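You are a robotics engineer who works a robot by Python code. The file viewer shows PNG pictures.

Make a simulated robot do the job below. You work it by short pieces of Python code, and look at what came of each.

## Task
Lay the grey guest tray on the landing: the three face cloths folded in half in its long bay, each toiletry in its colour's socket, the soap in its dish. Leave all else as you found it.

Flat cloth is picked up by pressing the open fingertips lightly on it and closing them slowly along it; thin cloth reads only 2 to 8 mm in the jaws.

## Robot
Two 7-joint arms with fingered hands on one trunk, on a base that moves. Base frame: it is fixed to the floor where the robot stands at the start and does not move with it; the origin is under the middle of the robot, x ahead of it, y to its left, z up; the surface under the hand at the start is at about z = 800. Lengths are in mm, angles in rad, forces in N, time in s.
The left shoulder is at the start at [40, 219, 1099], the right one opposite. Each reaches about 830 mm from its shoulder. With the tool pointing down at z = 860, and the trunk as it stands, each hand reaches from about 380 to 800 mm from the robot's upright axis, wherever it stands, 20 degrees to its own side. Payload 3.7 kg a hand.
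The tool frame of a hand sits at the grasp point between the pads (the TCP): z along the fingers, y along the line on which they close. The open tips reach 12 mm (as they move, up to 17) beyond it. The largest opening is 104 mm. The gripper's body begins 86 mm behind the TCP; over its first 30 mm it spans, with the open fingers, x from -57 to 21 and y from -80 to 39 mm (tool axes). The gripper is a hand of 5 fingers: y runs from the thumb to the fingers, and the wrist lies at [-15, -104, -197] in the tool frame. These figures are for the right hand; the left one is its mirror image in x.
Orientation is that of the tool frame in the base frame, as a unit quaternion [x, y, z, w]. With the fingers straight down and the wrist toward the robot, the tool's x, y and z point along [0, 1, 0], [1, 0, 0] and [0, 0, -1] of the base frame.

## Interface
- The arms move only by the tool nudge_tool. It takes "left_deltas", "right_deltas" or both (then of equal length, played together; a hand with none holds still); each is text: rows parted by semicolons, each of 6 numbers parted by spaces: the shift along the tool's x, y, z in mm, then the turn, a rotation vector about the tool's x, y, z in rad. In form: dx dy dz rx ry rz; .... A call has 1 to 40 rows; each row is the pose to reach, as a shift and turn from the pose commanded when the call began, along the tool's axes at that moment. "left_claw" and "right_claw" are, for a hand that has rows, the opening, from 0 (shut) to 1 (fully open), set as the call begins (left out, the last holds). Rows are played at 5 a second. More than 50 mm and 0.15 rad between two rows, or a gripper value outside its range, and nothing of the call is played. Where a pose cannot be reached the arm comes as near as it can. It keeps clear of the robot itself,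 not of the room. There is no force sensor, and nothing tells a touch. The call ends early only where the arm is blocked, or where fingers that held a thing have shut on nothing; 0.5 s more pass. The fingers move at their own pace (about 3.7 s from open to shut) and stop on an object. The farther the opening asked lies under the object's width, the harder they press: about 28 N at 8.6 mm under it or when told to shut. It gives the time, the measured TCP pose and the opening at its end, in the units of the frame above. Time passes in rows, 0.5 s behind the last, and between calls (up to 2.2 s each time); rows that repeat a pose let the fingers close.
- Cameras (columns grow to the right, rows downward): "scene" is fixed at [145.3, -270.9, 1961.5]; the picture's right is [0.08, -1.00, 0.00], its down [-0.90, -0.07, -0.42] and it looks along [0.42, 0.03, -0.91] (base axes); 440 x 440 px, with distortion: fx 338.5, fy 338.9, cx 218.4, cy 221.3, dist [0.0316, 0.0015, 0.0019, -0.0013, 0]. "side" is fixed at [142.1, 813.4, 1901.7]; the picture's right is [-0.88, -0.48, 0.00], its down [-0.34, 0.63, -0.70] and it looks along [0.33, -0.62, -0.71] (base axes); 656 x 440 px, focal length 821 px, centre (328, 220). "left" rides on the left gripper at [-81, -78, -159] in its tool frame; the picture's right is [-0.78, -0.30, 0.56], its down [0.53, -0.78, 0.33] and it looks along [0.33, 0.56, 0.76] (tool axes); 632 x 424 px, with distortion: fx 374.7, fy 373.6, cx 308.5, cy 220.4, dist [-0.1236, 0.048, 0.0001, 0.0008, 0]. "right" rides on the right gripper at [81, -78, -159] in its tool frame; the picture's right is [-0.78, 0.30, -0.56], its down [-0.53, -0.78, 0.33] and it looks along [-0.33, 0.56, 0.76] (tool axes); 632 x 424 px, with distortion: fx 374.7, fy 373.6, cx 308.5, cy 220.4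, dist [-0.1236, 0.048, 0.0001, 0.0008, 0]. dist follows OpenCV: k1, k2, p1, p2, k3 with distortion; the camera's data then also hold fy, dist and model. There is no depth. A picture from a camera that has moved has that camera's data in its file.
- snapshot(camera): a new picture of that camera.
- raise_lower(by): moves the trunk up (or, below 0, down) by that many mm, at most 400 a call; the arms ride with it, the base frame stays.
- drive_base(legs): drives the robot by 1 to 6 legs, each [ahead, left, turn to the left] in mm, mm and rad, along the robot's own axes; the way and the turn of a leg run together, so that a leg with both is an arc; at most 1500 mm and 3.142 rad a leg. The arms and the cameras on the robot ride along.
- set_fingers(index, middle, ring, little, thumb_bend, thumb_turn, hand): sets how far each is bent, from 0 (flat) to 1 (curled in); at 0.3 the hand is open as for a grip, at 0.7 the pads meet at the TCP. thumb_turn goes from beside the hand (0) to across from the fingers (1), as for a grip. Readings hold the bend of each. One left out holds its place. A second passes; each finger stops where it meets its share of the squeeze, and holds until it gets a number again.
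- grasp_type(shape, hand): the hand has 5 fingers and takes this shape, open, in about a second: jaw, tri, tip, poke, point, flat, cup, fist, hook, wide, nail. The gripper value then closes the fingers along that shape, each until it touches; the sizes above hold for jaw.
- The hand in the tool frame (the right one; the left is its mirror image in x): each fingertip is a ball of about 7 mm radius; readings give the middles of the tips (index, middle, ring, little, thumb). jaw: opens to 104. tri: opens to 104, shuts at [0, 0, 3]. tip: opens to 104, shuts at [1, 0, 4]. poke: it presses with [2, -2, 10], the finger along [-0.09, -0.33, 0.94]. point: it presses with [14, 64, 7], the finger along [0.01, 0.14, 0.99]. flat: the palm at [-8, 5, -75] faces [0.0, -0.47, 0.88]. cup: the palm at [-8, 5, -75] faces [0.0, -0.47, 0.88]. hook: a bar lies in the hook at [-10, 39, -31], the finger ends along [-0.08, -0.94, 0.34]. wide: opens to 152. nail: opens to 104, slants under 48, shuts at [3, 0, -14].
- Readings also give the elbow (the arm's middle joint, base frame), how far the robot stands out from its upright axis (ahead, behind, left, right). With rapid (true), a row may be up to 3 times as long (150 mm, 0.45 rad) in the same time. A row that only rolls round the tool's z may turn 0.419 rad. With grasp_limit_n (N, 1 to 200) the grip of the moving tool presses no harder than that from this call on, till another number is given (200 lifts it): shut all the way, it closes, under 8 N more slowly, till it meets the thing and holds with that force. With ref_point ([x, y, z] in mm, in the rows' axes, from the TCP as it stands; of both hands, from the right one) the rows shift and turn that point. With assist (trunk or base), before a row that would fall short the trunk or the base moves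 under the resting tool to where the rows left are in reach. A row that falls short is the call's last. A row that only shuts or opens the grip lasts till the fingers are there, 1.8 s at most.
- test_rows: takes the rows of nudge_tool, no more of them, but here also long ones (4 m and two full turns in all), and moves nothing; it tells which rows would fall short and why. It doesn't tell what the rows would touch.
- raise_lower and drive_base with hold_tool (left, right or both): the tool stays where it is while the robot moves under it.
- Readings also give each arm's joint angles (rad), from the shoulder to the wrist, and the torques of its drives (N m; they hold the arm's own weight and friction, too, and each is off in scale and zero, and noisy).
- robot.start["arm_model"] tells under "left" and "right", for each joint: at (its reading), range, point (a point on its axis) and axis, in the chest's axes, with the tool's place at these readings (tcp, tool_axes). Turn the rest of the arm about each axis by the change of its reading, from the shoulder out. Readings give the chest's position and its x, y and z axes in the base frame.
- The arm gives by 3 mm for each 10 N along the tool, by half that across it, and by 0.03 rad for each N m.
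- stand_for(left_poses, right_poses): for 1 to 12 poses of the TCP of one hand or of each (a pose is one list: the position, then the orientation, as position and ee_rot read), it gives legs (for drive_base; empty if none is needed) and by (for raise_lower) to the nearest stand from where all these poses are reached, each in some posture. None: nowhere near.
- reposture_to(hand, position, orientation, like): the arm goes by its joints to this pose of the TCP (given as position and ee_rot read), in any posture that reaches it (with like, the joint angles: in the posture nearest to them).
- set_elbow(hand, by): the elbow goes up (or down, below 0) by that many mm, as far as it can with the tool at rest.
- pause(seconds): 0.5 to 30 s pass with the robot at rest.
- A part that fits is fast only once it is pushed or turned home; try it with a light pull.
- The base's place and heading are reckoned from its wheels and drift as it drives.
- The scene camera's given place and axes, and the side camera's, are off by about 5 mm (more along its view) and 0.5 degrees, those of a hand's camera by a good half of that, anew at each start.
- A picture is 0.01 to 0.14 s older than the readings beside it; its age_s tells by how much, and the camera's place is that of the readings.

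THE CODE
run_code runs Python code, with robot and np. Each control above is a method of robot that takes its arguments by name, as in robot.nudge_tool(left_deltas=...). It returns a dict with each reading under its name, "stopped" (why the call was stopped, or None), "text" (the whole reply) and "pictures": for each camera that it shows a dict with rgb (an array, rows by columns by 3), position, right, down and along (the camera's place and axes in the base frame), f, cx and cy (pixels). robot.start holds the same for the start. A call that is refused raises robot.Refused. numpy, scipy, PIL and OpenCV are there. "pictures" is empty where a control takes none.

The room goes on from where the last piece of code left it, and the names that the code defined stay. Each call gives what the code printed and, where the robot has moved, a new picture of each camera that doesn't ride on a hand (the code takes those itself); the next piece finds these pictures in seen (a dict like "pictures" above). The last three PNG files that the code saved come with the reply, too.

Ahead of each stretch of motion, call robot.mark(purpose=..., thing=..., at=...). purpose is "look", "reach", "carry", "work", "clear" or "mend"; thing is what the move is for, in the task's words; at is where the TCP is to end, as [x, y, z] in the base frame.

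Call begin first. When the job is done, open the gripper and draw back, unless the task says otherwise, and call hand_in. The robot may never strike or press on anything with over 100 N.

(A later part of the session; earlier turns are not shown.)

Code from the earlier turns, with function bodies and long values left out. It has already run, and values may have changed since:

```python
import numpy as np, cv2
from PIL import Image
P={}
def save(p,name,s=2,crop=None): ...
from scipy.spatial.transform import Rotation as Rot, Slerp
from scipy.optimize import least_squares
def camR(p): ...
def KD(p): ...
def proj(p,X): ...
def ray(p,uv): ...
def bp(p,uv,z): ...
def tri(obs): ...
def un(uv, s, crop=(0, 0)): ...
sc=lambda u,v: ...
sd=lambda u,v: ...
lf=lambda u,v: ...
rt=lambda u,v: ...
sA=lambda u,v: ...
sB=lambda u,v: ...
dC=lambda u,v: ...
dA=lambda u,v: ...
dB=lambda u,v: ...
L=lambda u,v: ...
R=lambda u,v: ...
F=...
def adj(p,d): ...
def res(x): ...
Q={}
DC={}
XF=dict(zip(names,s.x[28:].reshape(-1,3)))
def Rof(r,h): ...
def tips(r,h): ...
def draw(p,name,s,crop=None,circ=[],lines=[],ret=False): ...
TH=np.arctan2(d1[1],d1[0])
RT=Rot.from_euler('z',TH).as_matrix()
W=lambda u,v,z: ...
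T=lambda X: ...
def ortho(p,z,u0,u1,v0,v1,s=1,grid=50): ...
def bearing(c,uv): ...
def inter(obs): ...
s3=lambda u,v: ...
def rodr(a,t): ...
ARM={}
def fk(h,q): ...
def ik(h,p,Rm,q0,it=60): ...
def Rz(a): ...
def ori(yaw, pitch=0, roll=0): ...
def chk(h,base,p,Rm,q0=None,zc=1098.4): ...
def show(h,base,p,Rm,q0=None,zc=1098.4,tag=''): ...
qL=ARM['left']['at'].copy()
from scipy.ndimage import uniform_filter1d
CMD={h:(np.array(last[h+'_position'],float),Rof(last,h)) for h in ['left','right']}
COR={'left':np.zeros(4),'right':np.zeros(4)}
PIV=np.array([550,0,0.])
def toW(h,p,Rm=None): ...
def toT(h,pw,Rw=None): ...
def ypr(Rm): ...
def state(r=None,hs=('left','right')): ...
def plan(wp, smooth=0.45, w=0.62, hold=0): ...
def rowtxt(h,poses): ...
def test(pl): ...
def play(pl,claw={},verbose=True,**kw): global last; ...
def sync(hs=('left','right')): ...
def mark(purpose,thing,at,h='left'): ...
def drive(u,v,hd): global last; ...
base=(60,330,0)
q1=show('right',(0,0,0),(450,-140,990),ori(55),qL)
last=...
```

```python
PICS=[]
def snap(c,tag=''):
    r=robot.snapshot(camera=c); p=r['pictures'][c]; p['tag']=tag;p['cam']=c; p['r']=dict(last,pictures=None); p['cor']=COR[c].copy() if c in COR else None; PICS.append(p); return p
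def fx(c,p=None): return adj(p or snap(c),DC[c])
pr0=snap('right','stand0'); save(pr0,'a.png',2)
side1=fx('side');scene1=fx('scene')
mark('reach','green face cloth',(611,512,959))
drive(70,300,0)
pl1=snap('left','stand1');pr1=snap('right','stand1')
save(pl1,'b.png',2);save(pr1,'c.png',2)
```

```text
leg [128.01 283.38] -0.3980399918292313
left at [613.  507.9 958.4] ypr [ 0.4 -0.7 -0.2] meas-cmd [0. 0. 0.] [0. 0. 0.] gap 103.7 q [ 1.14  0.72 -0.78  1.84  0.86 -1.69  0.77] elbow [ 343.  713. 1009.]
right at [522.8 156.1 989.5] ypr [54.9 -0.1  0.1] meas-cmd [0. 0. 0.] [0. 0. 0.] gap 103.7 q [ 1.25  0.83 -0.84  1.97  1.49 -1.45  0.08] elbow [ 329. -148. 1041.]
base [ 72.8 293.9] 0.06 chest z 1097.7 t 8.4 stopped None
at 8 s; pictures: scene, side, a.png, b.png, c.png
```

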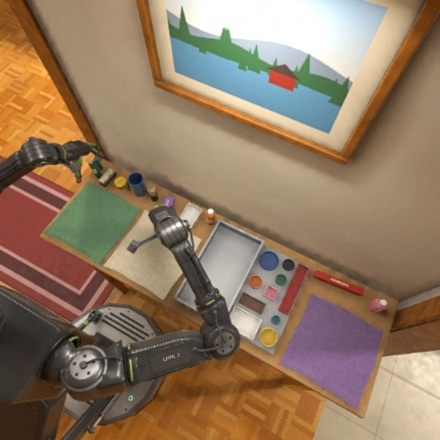

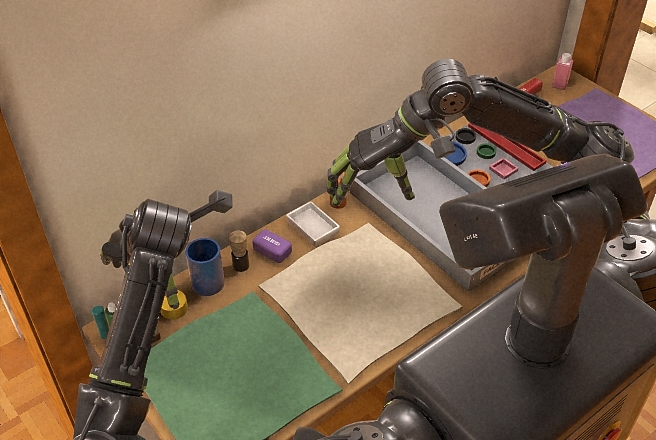

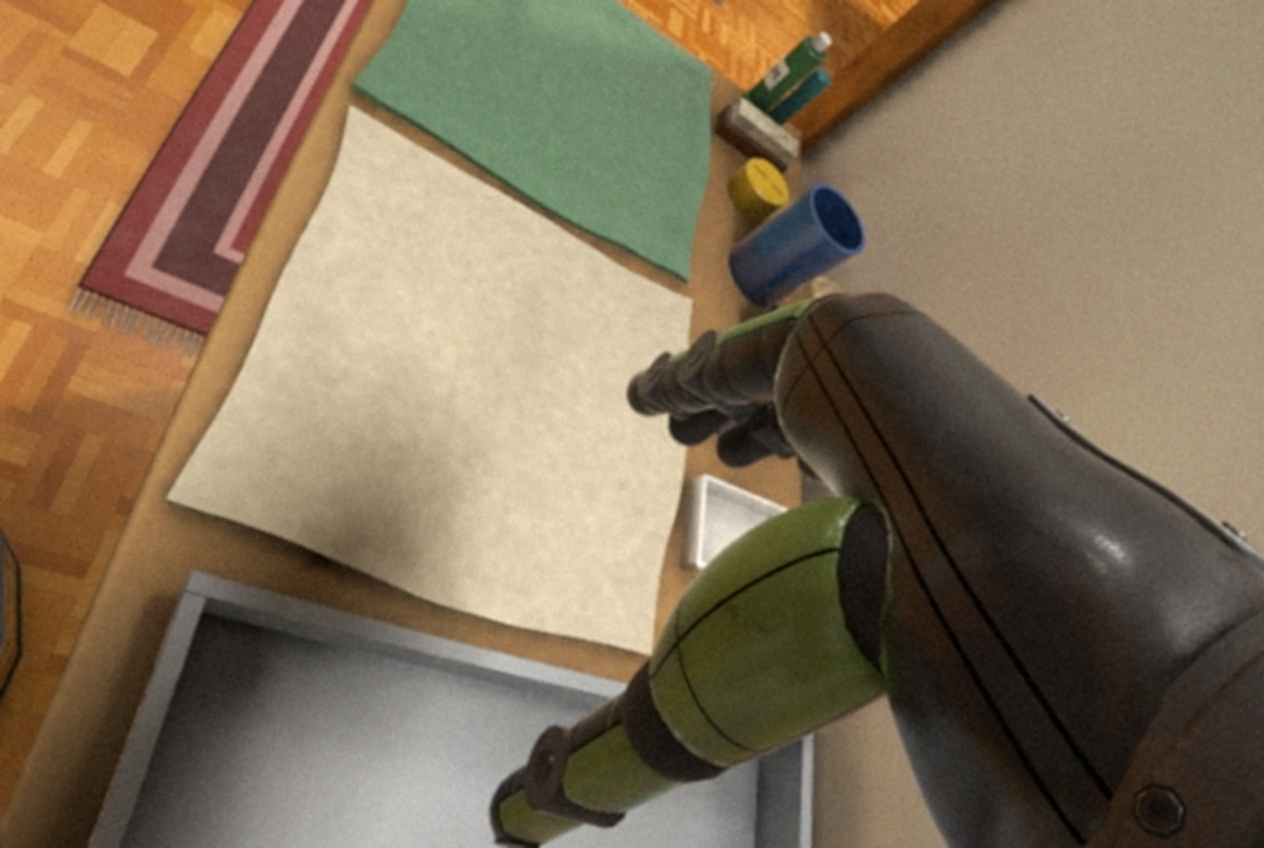

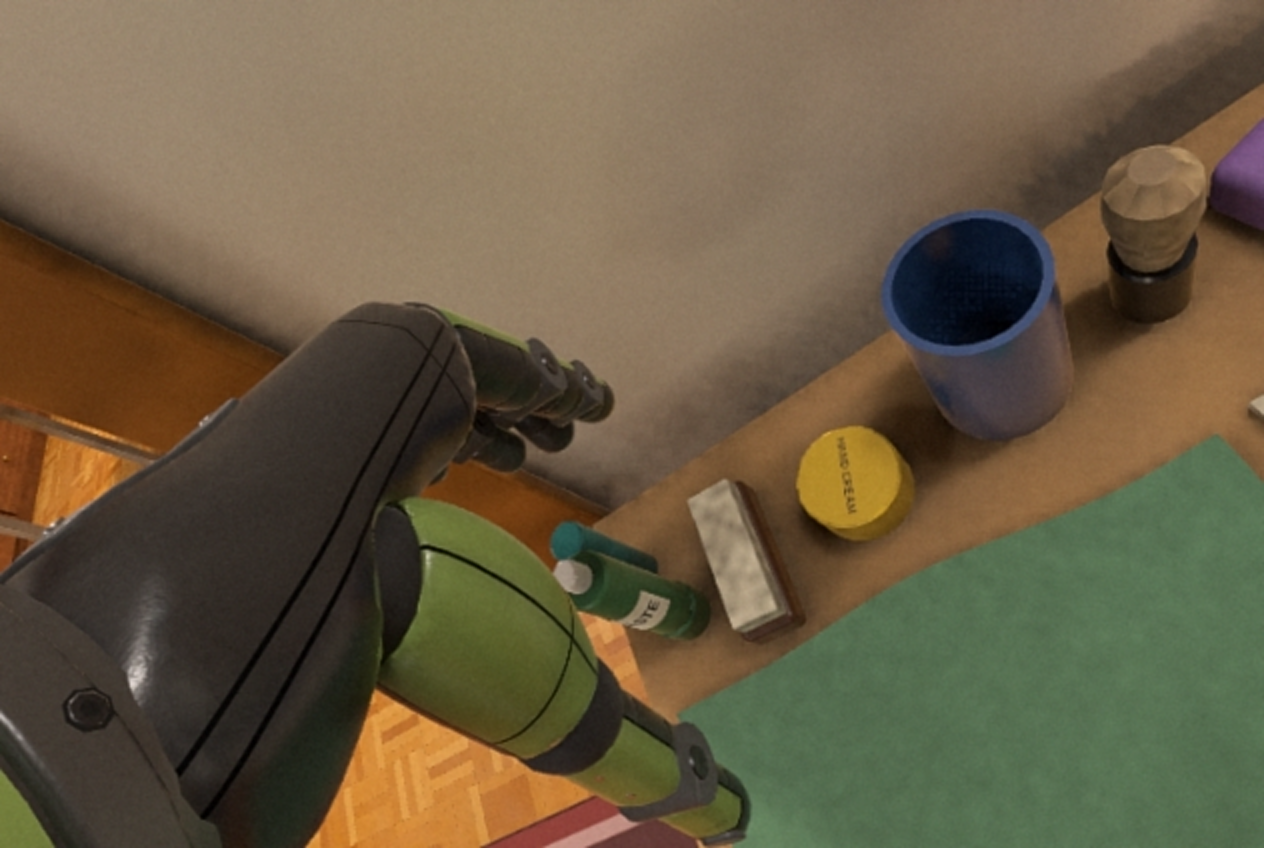

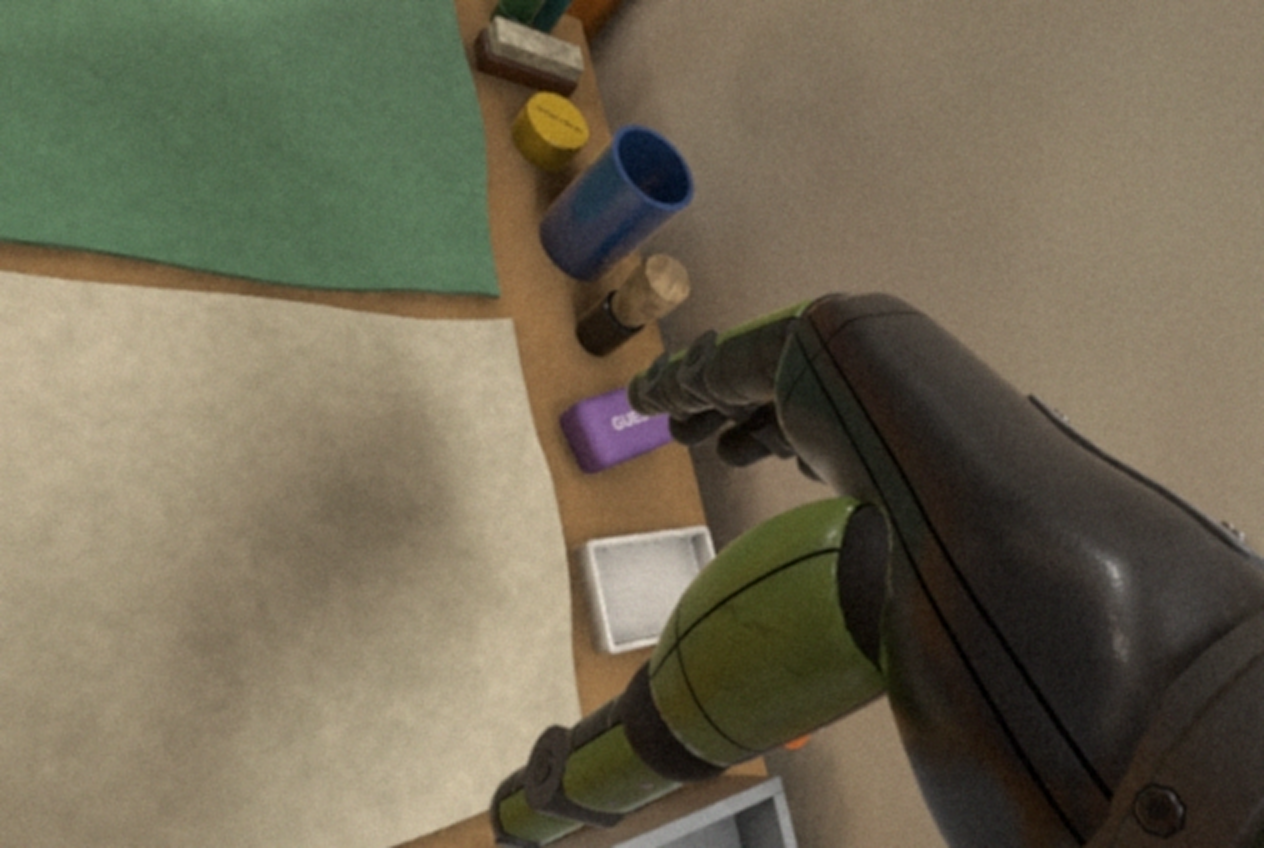

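```python
for c in ['left','right']: P[c]['r']=dict(robot.start,pictures=None);P[c]['cam']=c
for c in ['scene','side']: P[c]['cam']=c
IM={'scene':(P['scene'],None),'side':(P['side'],None),'left':(P['left'],0),'right':(P['right'],0),'r0':(pr0,0),'l1':(pl1,1),'r1':(pr1,1)}
o2=lambda k,u,v:(k,un((u,v),2))
def add(n,*obs,g=None):
    if n not in F: F[n]=(g,[])
    F[n][1].extend(obs)
add('gFR',o2('r0',688,278),o2('l1',1218,435),o2('r1',499,294))
add('cFL',o2('r0',692,298),o2('l1',1249,405),o2('r1',512,319))
add('gFL',o2('r0',712,68),o2('l1',678,712))
add('gNR',o2('r0',354,84)); add('cNL',o2('r0',351,106)); add('cNR',o2('r0',167,497))
add('bNL',o2('r0',192,571)); add('bFL',o2('r1',779,776))
add('dNL',o2('r0',700,475),o2('r1',586,540)); add('dFL',o2('r1',707,526)); add('dNR',o2('r1',611,653))
add('cuptop',o2('r0',837,220),o2('l1',969,283),o2('r1',653,168))
add('tintop',o2('r0',766,183),o2('l1',849,477),o2('r1',557,121))
add('pastecap',o2('l1',568,575),o2('r0',826,40))
add('tealtop',sA(322,98),dB(140,802),o2('l1',567,541))
add('nbFL',sA(418,161),dB(284,790),o2('l1',688,500),g='nb');add('nbFR',sA(449,178),dB(342,759),o2('l1',725,479),L(621,185),g='nb')
add('nbNL',sA(342,252),dB(374,924),o2('l1',735,630),g='nb');add('nbNR',sA(372,271),dB(433,888),o2('l1',777,612),L(607,277),g='nb')
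TIPOBS={'left':[((230,140),0),((189,172),1),((142,190),2),((358,548),4)],'right':[((248,136),0),((291,171),1),((334,193),2),((119,550),4)]}
TIPC={'left':(180,130),'right':(200,130)}
def camfix(p,mount,pic=np.zeros(6),st=np.zeros(3)):
    # mount in tool axes about camera; pic in world axes about TCP; st: base drift about base centre -> true world
    h=p['cam'];r=p['r'];Rt=Rof(r,h);tcp=np.array(r[h+'_position'])
    q=adj(p,np.r_[Rt@mount[:3],Rt@np.radians(mount[3:])])
    A=Rot.from_rotvec(np.radians(pic[3:])).as_matrix(); pos=tcp+A@(q['position']-tcp)+pic[:3]
    b=np.r_[r['robot x, y, heading'][:2],0];B=Rz(np.radians(st[2])); pos=b+B@(pos-b)+[st[0],st[1],0]
    q['position']=pos
    for k in ['right','down','along']: q[k]=B@A@q[k]
    return q
def BA():
    global Q,XF,MOUNT,DC,ST,PE,ZG
    names=list(F);groups=sorted({F[n][0] for n in F if F[n][0]});hp=[k for k in IM if IM[k][1] is not None];ns=max(IM[k][1] for k in hp)
    X0=np.array([XF[n] if n in XF else tri([(IM[k][0],uv) for k,uv in F[n][1]])[0] for n in names])
    z0=[np.mean([X0[i][2] for i,n in enumerate(names) if F[n][0]==g]) for g in groups]
    byim={k:[(i,uv) for i,n in enumerate(names) for kk,uv in F[n][1] if kk==k] for k in IM}
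    gi=[(i,groups.index(F[n][0])) for i,n in enumerate(names) if F[n][0]]
    def unpack(x):
        fxd=x[:12].reshape(2,6);mt=x[12:24].reshape(2,6);a=24+6*len(hp);pe=x[24:a].reshape(-1,6);st=np.vstack([np.zeros(3),x[a:a+3*ns].reshape(-1,3)]);a+=3*ns
        zg=x[a:a+len(groups)];X=x[a+len(groups):].reshape(-1,3);Qq={}
        for i,c in enumerate(['scene','side']):Qq[c]=adj(P[c],np.r_[fxd[i,:3],np.radians(fxd[i,3:])])
        for i,k in enumerate(hp):Qq[k]=camfix(IM[k][0],mt[int(IM[k][0]['cam']=='right')],pe[i],st[IM[k][1]])
        return fxd,mt,pe,st,zg,X,Qq
    def res(x):
        fxd,mt,pe,st,zg,X,Qq=unpack(x)
        r=[(fxd/[5,5,5,.5,.5,.5]).ravel(),(mt/[2.5,2.5,2.5,.3,.3,.3]).ravel(),(pe/[2.2,2.2,2.2,.25,.25,.25]).ravel(),(st[1:]/[10,10,1]).ravel()]
        for k,o in byim.items():
            if o:r.append(((proj(Qq[k],X[[i for i,_ in o]])-np.array([uv for _,uv in o]))/.5).ravel())
        r.append(np.array([(X[i,2]-zg[g])/.6 for i,g in gi]))
        for j,h in enumerate(['left','right']):
            q=camfix(P[h],mt[j]);t=tips(robot.start,h)
            r.append(np.array([(proj(q,t[i])-un(uv,2,TIPC[h]))/2 for uv,i in TIPOBS[h]]).ravel())
        return np.concatenate(r)
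    s=least_squares(res,np.r_[np.zeros(24+6*len(hp)+3*ns),z0,X0.ravel()],loss='soft_l1',x_scale='jac')
    fxd,mt,pe,ST,zg,X,Q=unpack(s.x);XF=dict(zip(names,X));MOUNT=dict(left=mt[0],right=mt[1]);PE=dict(zip(hp,pe));ZG=dict(zip(groups,zg.round(1)))
    for i,c in enumerate(['scene','side']):DC[c]=np.r_[fxd[i,:3],np.radians(fxd[i,3:])]
    print('fixed',fxd,'\nmount',mt,'\npic',PE,'\nstand',ST,'\nz',ZG,'rms',np.std(s.fun))
    for n in names:
        e=[(k,np.round(proj(Q[k],XF[n])-uv,1)) for k,uv in F[n][1]]; print(n,T(XF[n]).round(1),[x for x in e if np.abs(x[1]).max()>1])
BA()
```

```text
fixed [[ 0.71  1.66 -8.31 -0.27  0.17  0.97]
 [ 0.72  0.8  -1.18 -0.05 -0.12  0.1 ]] 
mount [[-0.7   0.23 -1.65 -0.01  0.27 -0.12]
 [ 0.81  1.86  0.79  0.72 -0.16  0.3 ]] 
pic {'left': array([-0.24,  2.04,  7.45,  0.11, -0.09, -0.05]), 'right': array([ 0.83, -0.85, -0.19,  0.04,  0.17, -0.09]), 'r0': array([-0.82, -1.44, -1.54, -0.17, -0.1 ,  0.02]), 'l1': array([0.82, 1.66, 5.33, 0.08, 0.06, 0.16]), 'r1': array([-0.88, -1.59, -2.48, -0.02,  0.05, -0.25])} 
stand [[ 0.    0.    0.  ]
 [-1.06  0.81 -0.47]] 
z {'bay': np.float64(842.2), 'cl': np.float64(802.6), 'dish': np.float64(813.5), 'nb': np.float64(827.6), 'sock': np.float64(816.2)} rms 0.6259978531309286
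gFR [613.2 337.  802.7] []
cFL [618.2 321.7 802.9] []
gFL [617.1 586.3 802.3] []
cNR [361.1  78.2 802.6] []
cNL [365.5 328.2 802.4] []
gNR [362.  344.2 802.7] []
pFL [ 617.5 -351.4  802.6] []
pFR [ 613.5 -602.2  802.6] []
bFL [700.7  44.2 842.1] []
bFR [ 701.1 -135.6  842.2] []
bNL [379.9  43.9 842.3] []
bNR [ 379.7 -135.6  842.1] []
dFL [718.4 185.7 813.5] []
dFR [718.5 127.8 813.8] []
dNL [630.2 185.7 813.4] []
dNR [630.9 126.3 813.5] []
orangecap [694.5  78.9 885.3] []
cuptop [681.4 384.  881.8] []
tintop [668.4 461.3 821.2] []
pastecap [661.1 564.6 895.1] []
soaptop [669.8 251.6 826.4] []
sgreen [ 609.5 -240.6  816.2] []
sblack [ 670.2 -243.4  816.3] []
sblue [ 651.6 -177.8  816.3] []
syellow [ 420.1 -280.6  816.3] []
sorange [ 561.1 -168.6  816.3] []
swNR [ 387.6 -242.6  816.1] []
srFL [ 691.9 -272.9  816.1] []
tealtop [692.6 578.6 864.2] []
nbFL [697.5 530.8 827.6] []
nbFR [696.7 509.6 827.5] [('left', array([-1.4,  0.2]))]
nbNL [631.6 534.6 827.3] []
nbNR [629.7 514.  827.9] []
at 8 s; pictures: none, as the robot has not moved
```

```python
pl=plan({'left':[((470,475,945),ori(-60),220),((408,465,850),ori(-90),150)],
         'right':[((555,350,950),ori(78),220),((572,465,850),ori(90),150)]})
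t=test(pl)
print({k:v for k,v in t.items() if k not in('text','pictures')})
```

```text
16 rows: every row is in reach
left fingertips at the last pose, as now bent (base frame): [[526.0, 221.0, 848.0], [542.0, 214.0, 847.0], [557.0, 206.0, 851.0], [572.0, 203.0, 870.0], [577.0, 327.0, 849.0]]
right fingertips at the last pose, as now bent (base frame): [[723.0, 265.0, 848.0], [739.0, 259.0, 847.0], [755.0, 253.0, 851.0], [768.0, 245.0, 870.0], [684.0, 154.0, 848.0]]
{'stopped': None, 'every row is in reach': '', 'left fingertips at the last pose, as now bent (base frame)': [[526.0, 221.0, 848.0], [542.0, 214.0, 847.0], [557.0, 206.0, 851.0], [572.0, 203.0, 870.0], [577.0, 327.0, 849.0]], 'right fingertips at the last pose, as now bent (base frame)': [[723.0, 265.0, 848.0], [739.0, 259.0, 847.0], [755.0, 253.0, 851.0], [768.0, 245.0, 870.0], [684.0, 154.0, 848.0]]}
at 8 s; pictures: scene, side
```

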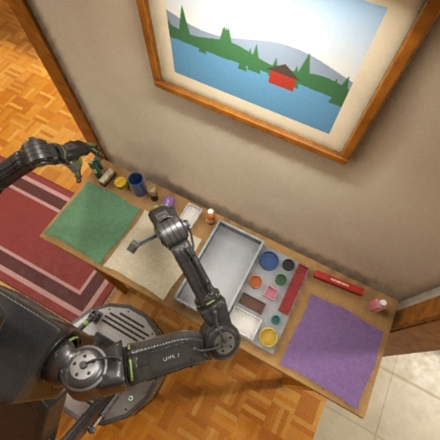

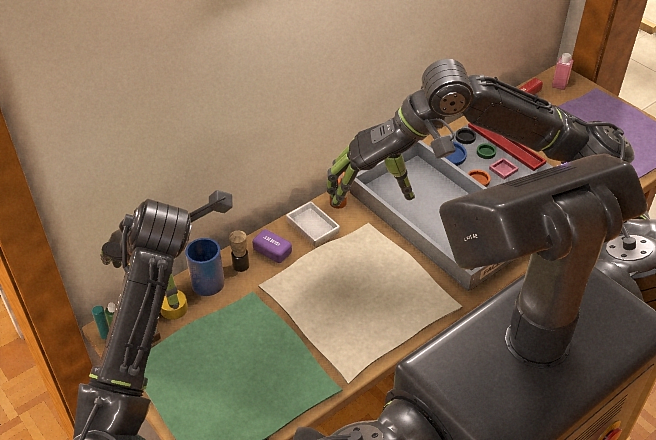

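```python
mark('reach','green face cloth',(408,465,850))
r=play(pl,{'left':.63,'right':.63})
for h in ['left','right']: print(r[h+'_fingertips'],r[h+'_bend'],r[h+'_joint torques'])
pl2=snap('left');pr2=snap('right')
def hc(p):
    q=camfix(p,MOUNT[p['cam']]);return q
def clothline(v0,v1,u0,u1,z): return [[W(u0,v0,z),W(u1,v0,z),W(u1,v1,z),W(u0,v1,z),W(u0,v0,z)]]
save(pl2,'a.png',2);save(pr2,'b.png',2)
Image.fromarray(np.hstack([ortho(hc(pl2),796,330,720,300,640,2),ortho(hc(pr2),804,330,720,300,640,2)])).save('c.png')
```

```text
left at [406.6 464.4 851.3] ypr [-90.2   0.1   0.2] meas-cmd [-1.4 -0.6  1.3] [-0.2  0.1  0.2] gap 67.6 q [ 0.64  1.01 -0.64  2.19  1.64 -1.36 -0.64] elbow [232. 776. 965.]
right at [571.2 464.3 850.7] ypr [90.   0.1 -0.3] meas-cmd [-0.8 -0.7  0.7] [ 0.   0.1 -0.3] gap 65.5 q [ 1.28 -0.08 -1.23  1.02  1.48 -1.16 -0.6 ] elbow [ 416.  120. 1016.]
base [ 72.9 294. ] 0.06 chest z 1098.0 t 12.7 stopped None
[[-6.3, 40.1, 3.1], [11.3, 40.6, 4.1], [26.5, 41.6, 0.3], [41.3, 42.9, -13.4], [1.4, -40.3, 3.0]] [0.45, 0.45, 0.44, 0.45, 0.44, 1.0] [8.82, 5.99, 6.22, 1.39, 0.45, 0.5, 0.07]
[[6.4, 39.0, 4.0], [-10.8, 39.5, 3.7], [-27.8, 41.2, 0.3], [-42.6, 42.5, -12.5], [-0.1, -40.3, 2.7]] [0.45, 0.45, 0.45, 0.45, 0.44, 0.99] [16.16, -0.09, 4.97, 2.57, 0.55, 0.47, -0.26]
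at 13 s; pictures: scene, side, a.png, b.png, c.png
```

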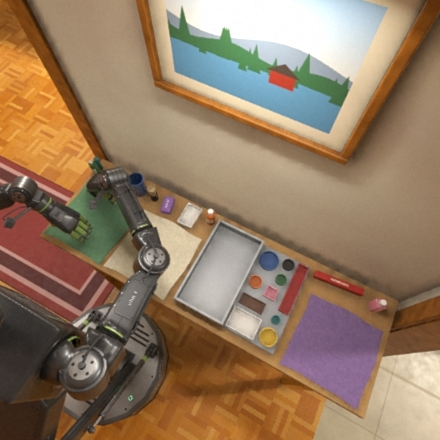

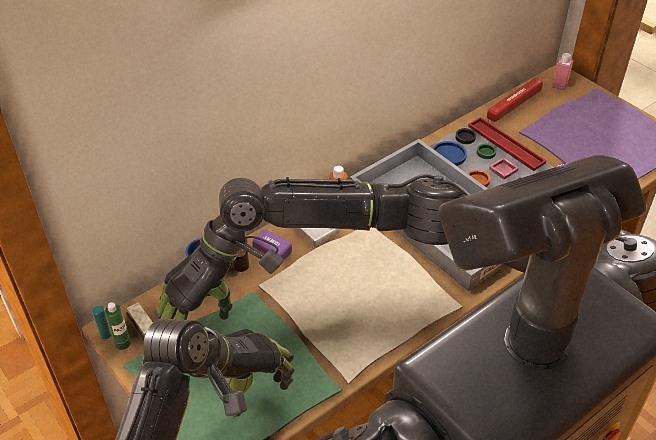

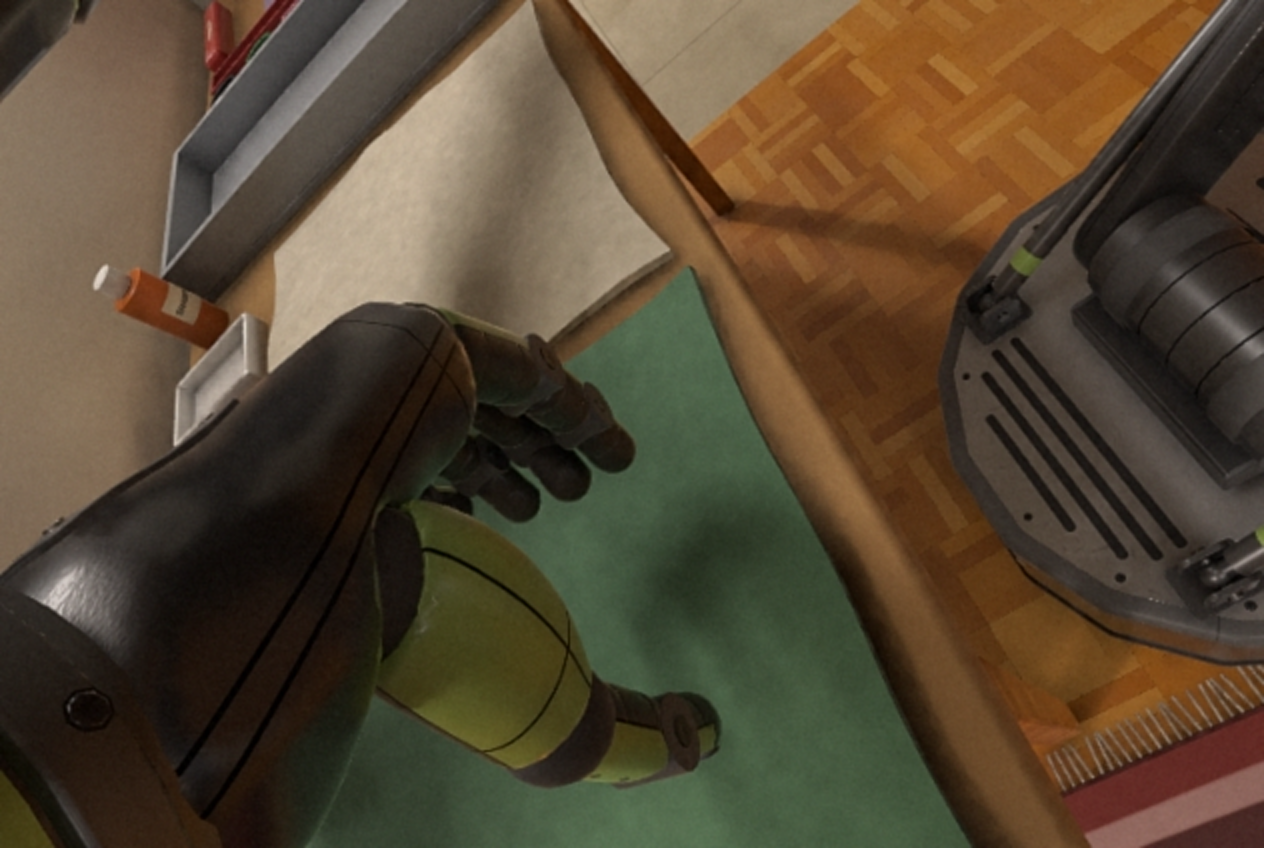

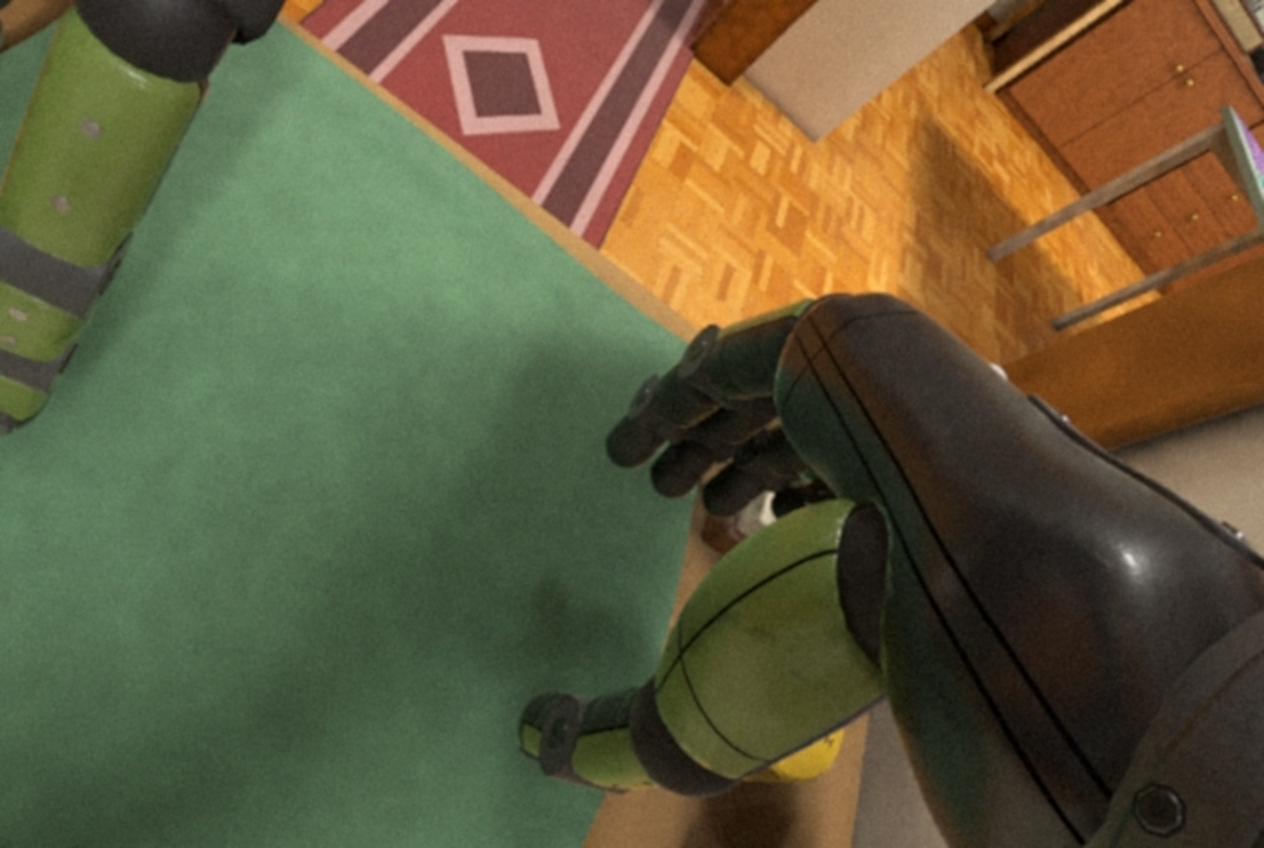

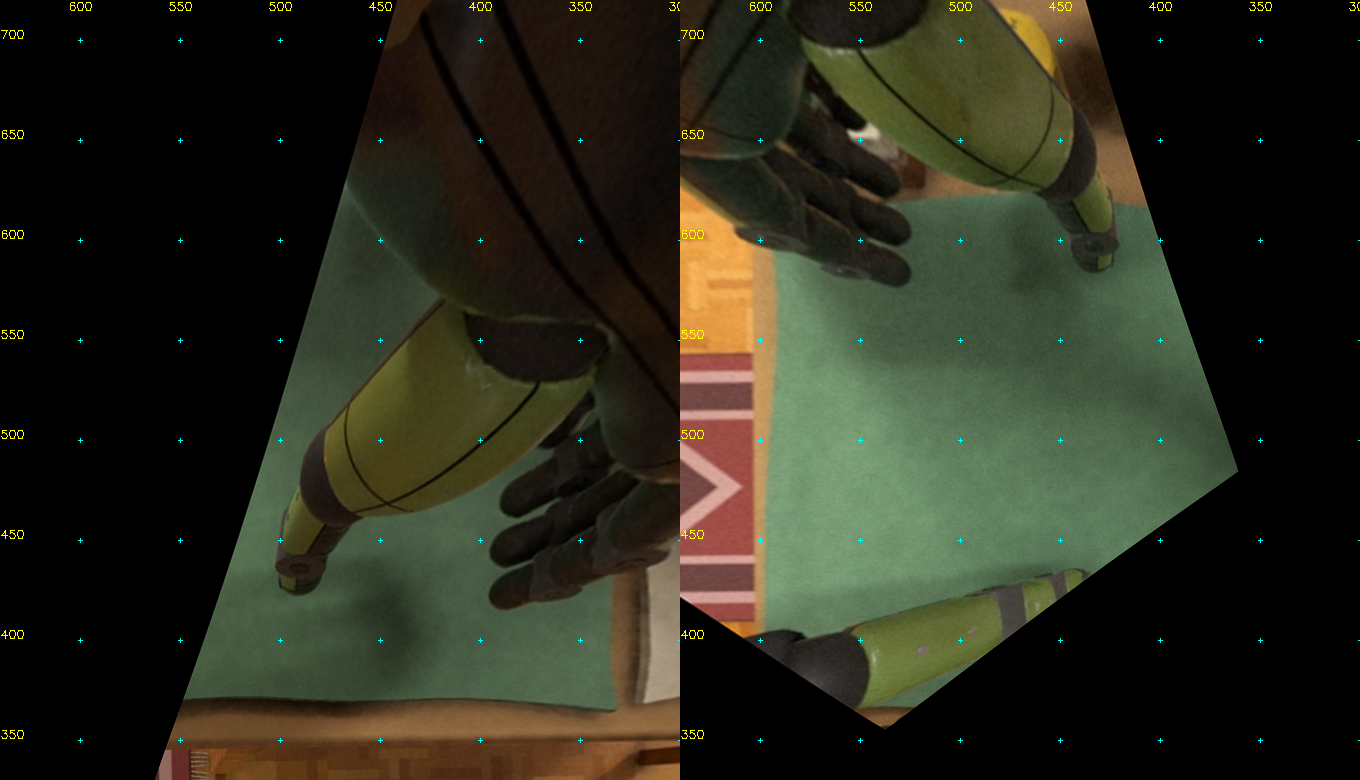

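```python
def pnp(p,obs,sp=4,sr=.35):
    q0=hc(p)
    def res(x):
        q=camfix(p,MOUNT[p['cam']],x)
        return np.r_[x/[sp,sp,sp,sr,sr,sr],np.concatenate([(proj(q,XF[n] if isinstance(n,str) else n)-uv)/.7 for n,uv in obs])]
    s=least_squares(res,np.zeros(6),loss='soft_l1'); print('true - told (table axes)',T(s.x[:3]).round(1),T(s.x[3:]).round(2),'res',(s.fun[6:]*.7).round(1),'sd',np.sqrt(np.diag(np.linalg.inv(s.jac.T@s.jac)))[:3].round(1))
    return camfix(p,MOUNT[p['cam']],s.x),T(s.x[:3])
u2=lambda u,v:un((u,v),2)
ql,_=pnp(pl2,[('gNR',u2(692,266)),('cNL',u2(670,250)),('bFL',u2(174,150)),('dNR',u2(246,313)),('orangecap',u2(101,279))])
sd2=fx('side');sc2=fx('scene')
tp=[(t,7) for h in ['left','right'] for t in tips(last,h)]
draw(sd2,'a.png',6,(130,260,330,420),tp);draw(sc2,'b.png',10,(40,160,150,270),tp)
Image.fromarray(np.hstack([ortho(Q['side'],802.5,330,720,300,640,2),ortho(Q['l1'],802.5,330,720,300,640,2)])).save('c.png')
```

```text
true - told (table axes) [ 0.6  1.8 -1.4] [-0.29 -0.47 -0.91] res [-0.2  1.4  0.2 -0.4 -6.4 65.2  0.9 -0.7  0.1 -1. ] sd [1.5 2.3 3.1]
at 13 s; pictures: a.png, b.png, c.png
```

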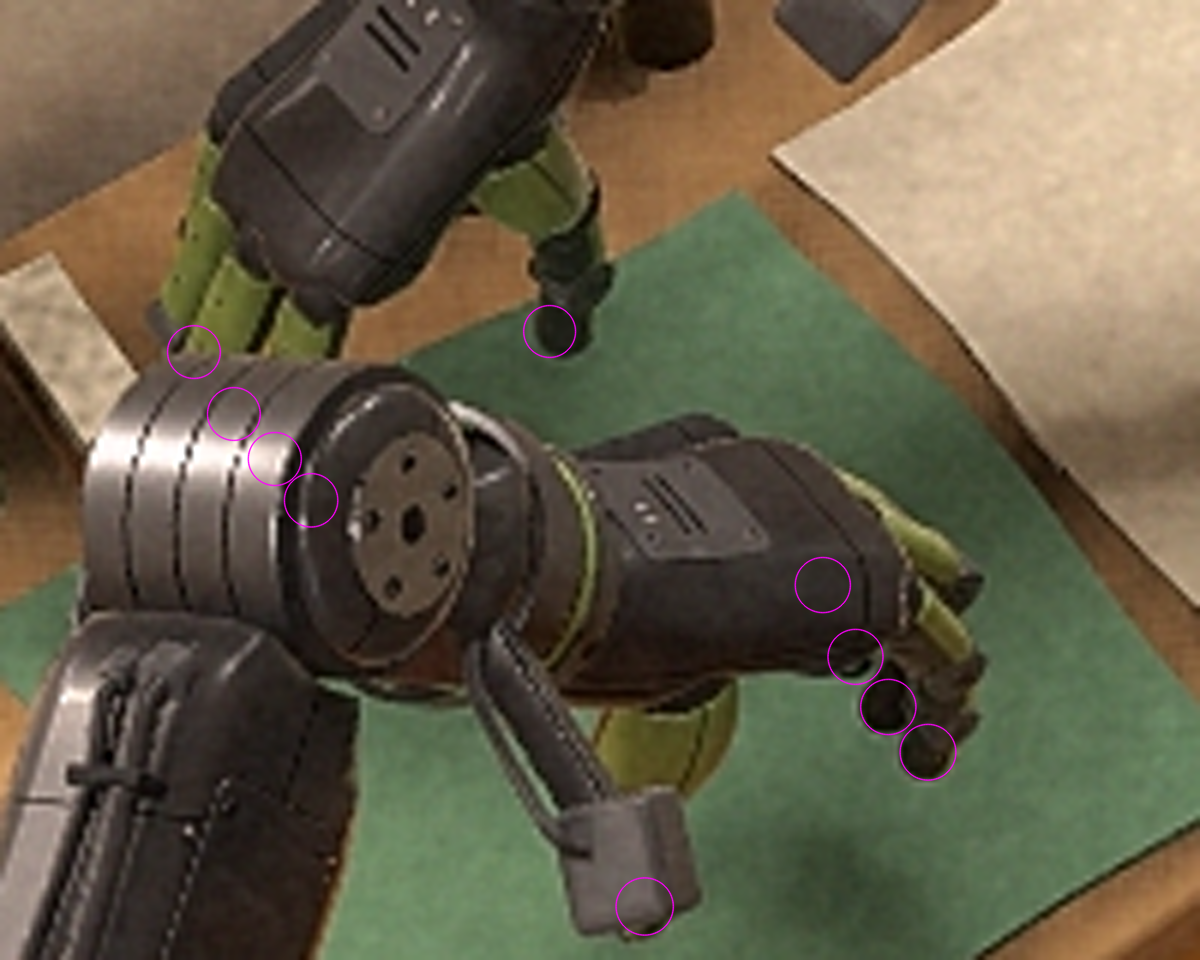

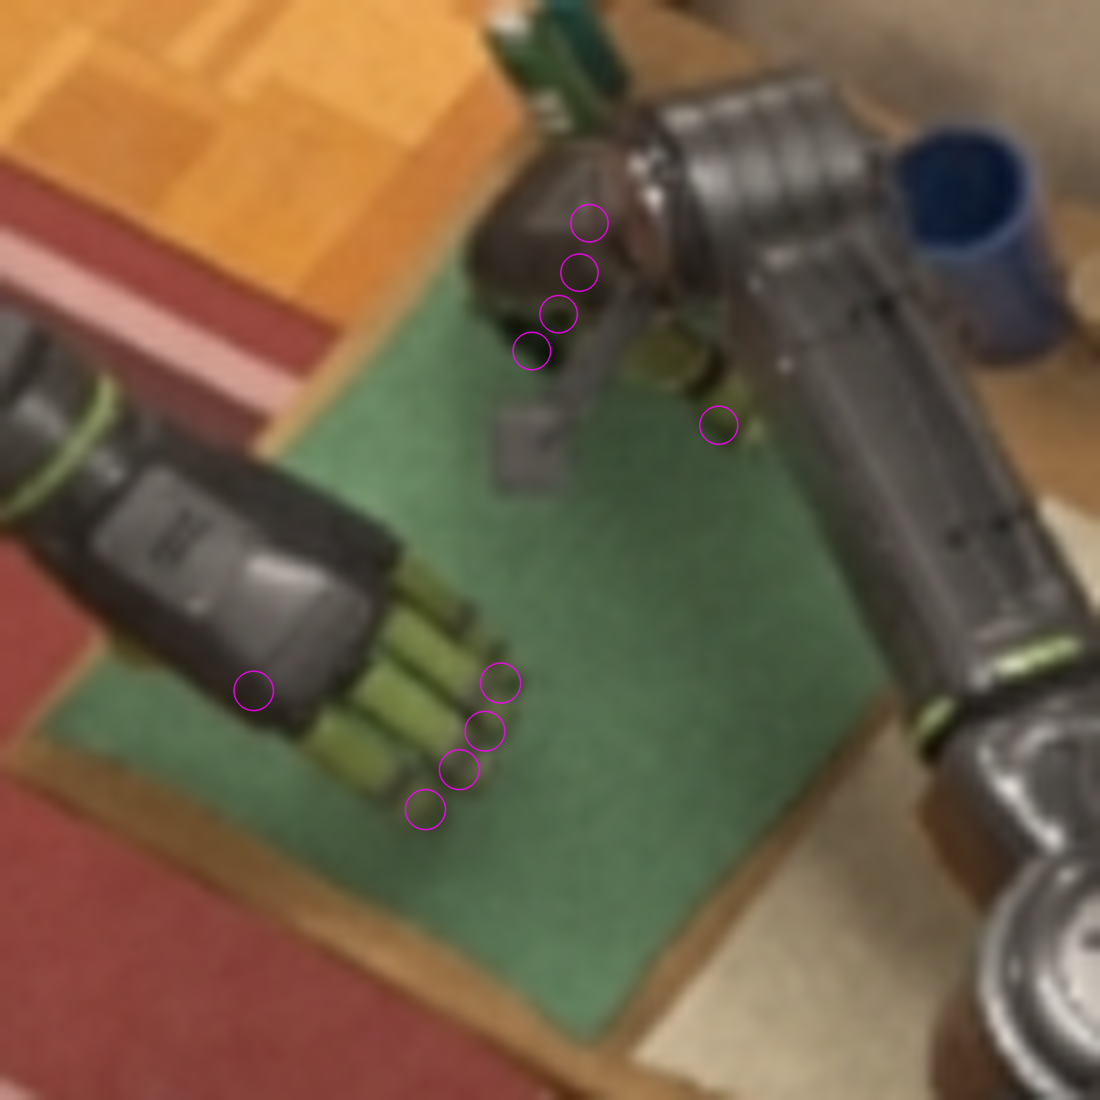

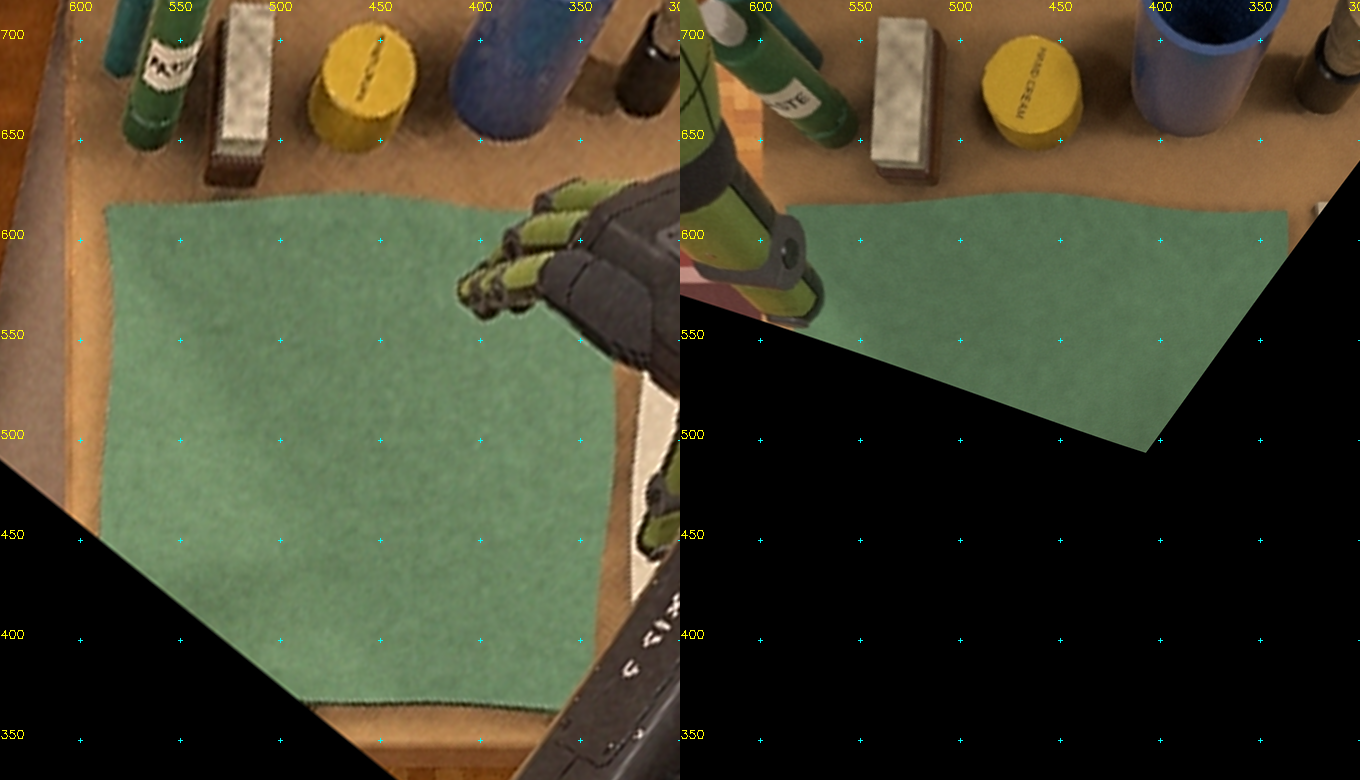

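```python
mark('reach','green face cloth',(408,465,810))
pl=plan({'left':[((408,465,822),None,80),((408,465,810),None,25)],'right':[((572,465,822),None,80),((572,465,810),None,25)]})
r=play(pl)
def info(r):
    for h in ['left','right']: print(h,r[h+'_fingertips'],r[h+'_bend'],r[h+'_joint torques'])
info(r)
def two(name='a.png',s=1.5):
    a=snap('left');b=snap('right'); save(np.hstack([a['rgb'],b['rgb']]),name,s); return a,b
two()
```

```text
left at [406.3 463.9 811.8] ypr [-90.1   0.1   0.2] meas-cmd [-1.7 -1.1  1.8] [-0.1  0.1  0.2] gap 63.4 q [ 0.56  1.   -0.68  2.15  1.56 -1.3  -0.72] elbow [221. 775. 953.]
right at [571.5 464.9 816.1] ypr [90.   0.4 -0.4] meas-cmd [-0.5 -0.1  6.1] [ 0.   0.4 -0.4] gap 65.3 q [ 1.32 -0.06 -1.44  0.98  1.66 -1.   -0.65] elbow [ 418.  116. 1024.]
base [ 72.9 294. ] 0.06 chest z 1098.1 t 14.6 stopped None
left [[-5.6, 38.4, 3.9], [11.3, 39.7, 4.0], [28.1, 36.2, 0.0], [41.7, 37.7, -12.4], [0.4, -37.4, 2.5]] [0.46, 0.45, 0.48, 0.49, 0.45, 1.0] [8.05, 6.43, 5.94, 2.01, 0.32, 0.42, 0.0]
right [[6.4, 39.0, 4.0], [-10.7, 39.6, 2.0], [-27.8, 41.2, 0.3], [-42.6, 42.5, -12.5], [-0.3, -40.6, 3.3]] [0.45, 0.46, 0.45, 0.45, 0.44, 0.99] [11.68, 0.33, 1.59, 0.63, 0.03, -0.04, -0.3]
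at 15 s; pictures: scene, side, a.png
```

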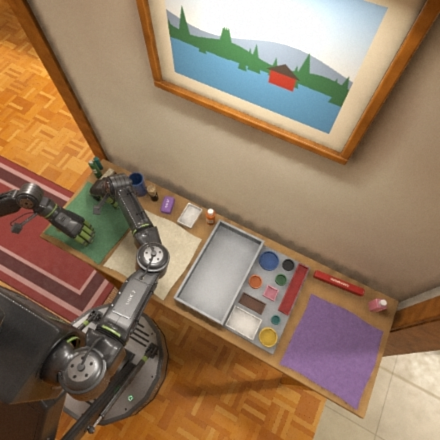

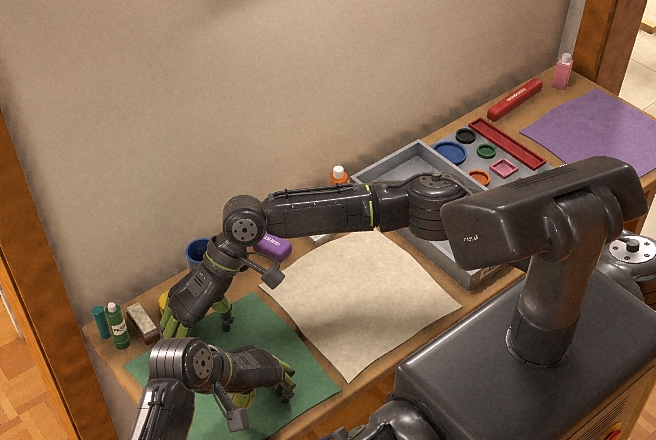

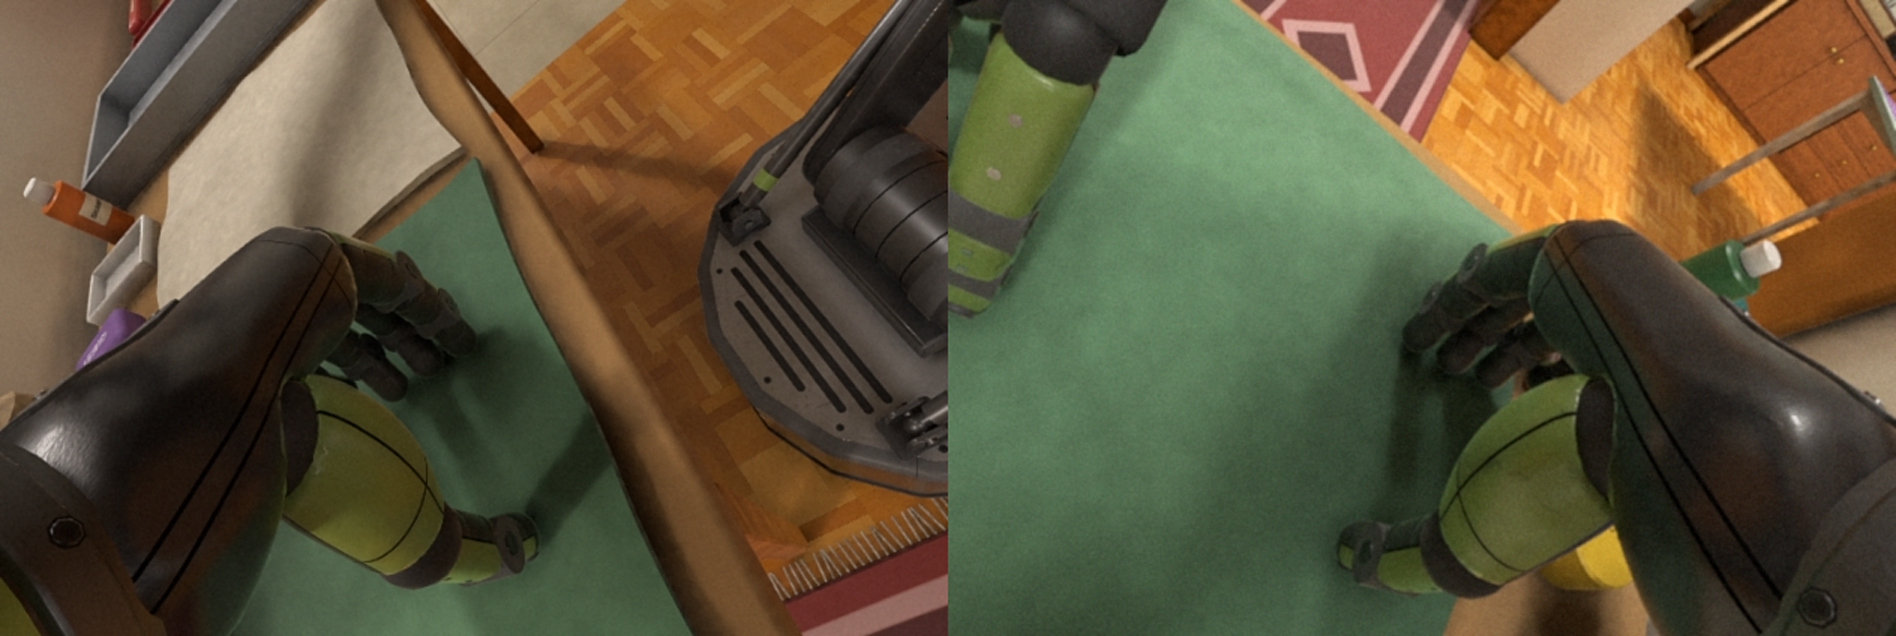

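```python
pl=plan({'left':[((408,465,806),None,25)],'right':[((572,465,812),None,25)]},smooth=.2)
r=play(pl);info(r)
```

```text
left at [406.5 463.4 810.6] ypr [-90.2   0.3   0.3] meas-cmd [-1.5 -1.6  4.6] [-0.2  0.3  0.3] gap 52.8 q [ 0.55  1.   -0.68  2.15  1.56 -1.29 -0.73] elbow [220. 775. 953.]
right at [571.5 464.6 816.4] ypr [90.2  0.4 -0.4] meas-cmd [-0.5 -0.4  4.4] [ 0.2  0.4 -0.4] gap 65.4 q [ 1.32 -0.07 -1.44  0.98  1.66 -1.   -0.66] elbow [ 418.  117. 1024.]
base [ 72.8 293.9] 0.06 chest z 1097.9 t 15.7 stopped None
left [[-6.6, 34.4, 3.1], [10.7, 35.2, 4.0], [27.3, 28.1, 0.5], [41.9, 30.0, -12.0], [-1.6, -33.7, 1.8]] [0.49, 0.49, 0.54, 0.54, 0.5, 1.0] [6.26, 7.41, 4.52, 0.1, -0.33, -0.03, -0.06]
right [[5.7, 39.9, 4.4], [-11.1, 39.5, 4.6], [-27.8, 41.2, 0.3], [-42.6, 42.5, -12.5], [0.0, -39.7, 3.1]] [0.45, 0.45, 0.45, 0.45, 0.45, 0.99] [12.68, 0.41, 2.6, 0.24, -0.05, 0.37, -0.29]
at 16 s; pictures: scene, side
```

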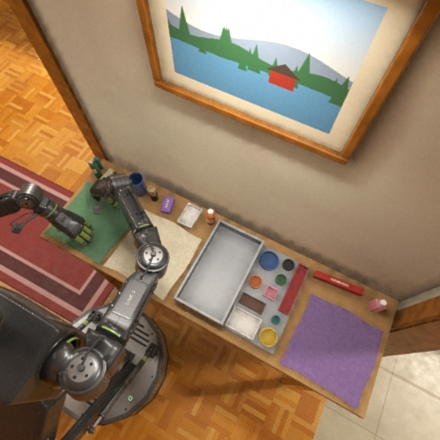

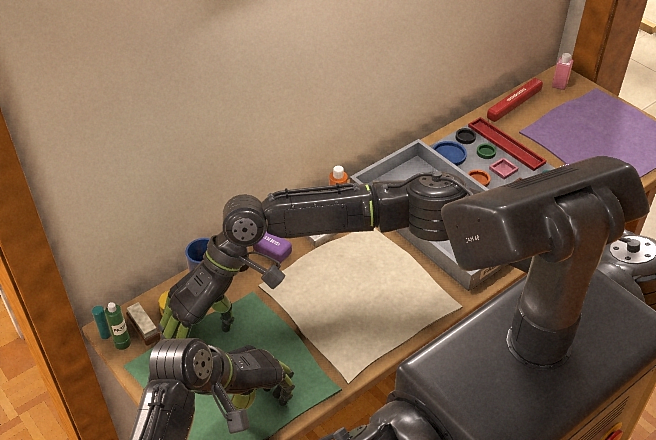

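```python
mark('work','green face cloth',(408,465,810))
def still(hs,n): return {h:[CMD[h]]*n for h in hs}
r=play(still(['left','right'],4),{'left':0,'right':0});info(r)
a,b=two()
sd=fx('side');sc_=fx('scene')
save(sd,'b.png',5,(110,250,370,440));save(sc_,'c.png',8,(30,160,160,280))
```

```text
left at [406.5 463.1 811.2] ypr [-90.3   0.4   0.3] meas-cmd [-1.5 -1.9  5.2] [-0.3  0.4  0.3] gap 7.5 q [ 0.56  1.   -0.68  2.15  1.57 -1.29 -0.72] elbow [220. 774. 953.]
right at [571.4 465.4 816.4] ypr [90.   0.5 -0.2] meas-cmd [-0.6  0.4  4.4] [ 0.   0.5 -0.2] gap 18.9 q [ 1.32 -0.07 -1.44  0.98  1.66 -1.   -0.65] elbow [ 418.  117. 1024.]
base [ 72.8 294.1] 0.06 chest z 1097.9 t 18.2 stopped None
left [[-2.5, 15.0, 4.0], [12.0, 10.3, 4.4], [27.4, 5.6, 1.1], [43.2, 7.2, -12.2], [0.0, 0.9, -2.3]] [0.63, 0.68, 0.7, 0.7, 0.69, 1.0] [6.04, 7.56, 4.01, -0.08, -0.8, -0.32, -0.08]
right [[4.9, 20.1, 3.8], [-12.0, 18.0, 3.4], [-27.2, 14.9, 1.2], [-43.0, 17.1, -11.8], [3.8, 4.1, -5.6]] [0.6, 0.63, 0.64, 0.64, 0.79, 1.0] [13.38, 1.32, 2.49, 0.43, 0.13, -0.26, -0.36]
at 18 s; pictures: scene, side, a.png, b.png, c.png
```

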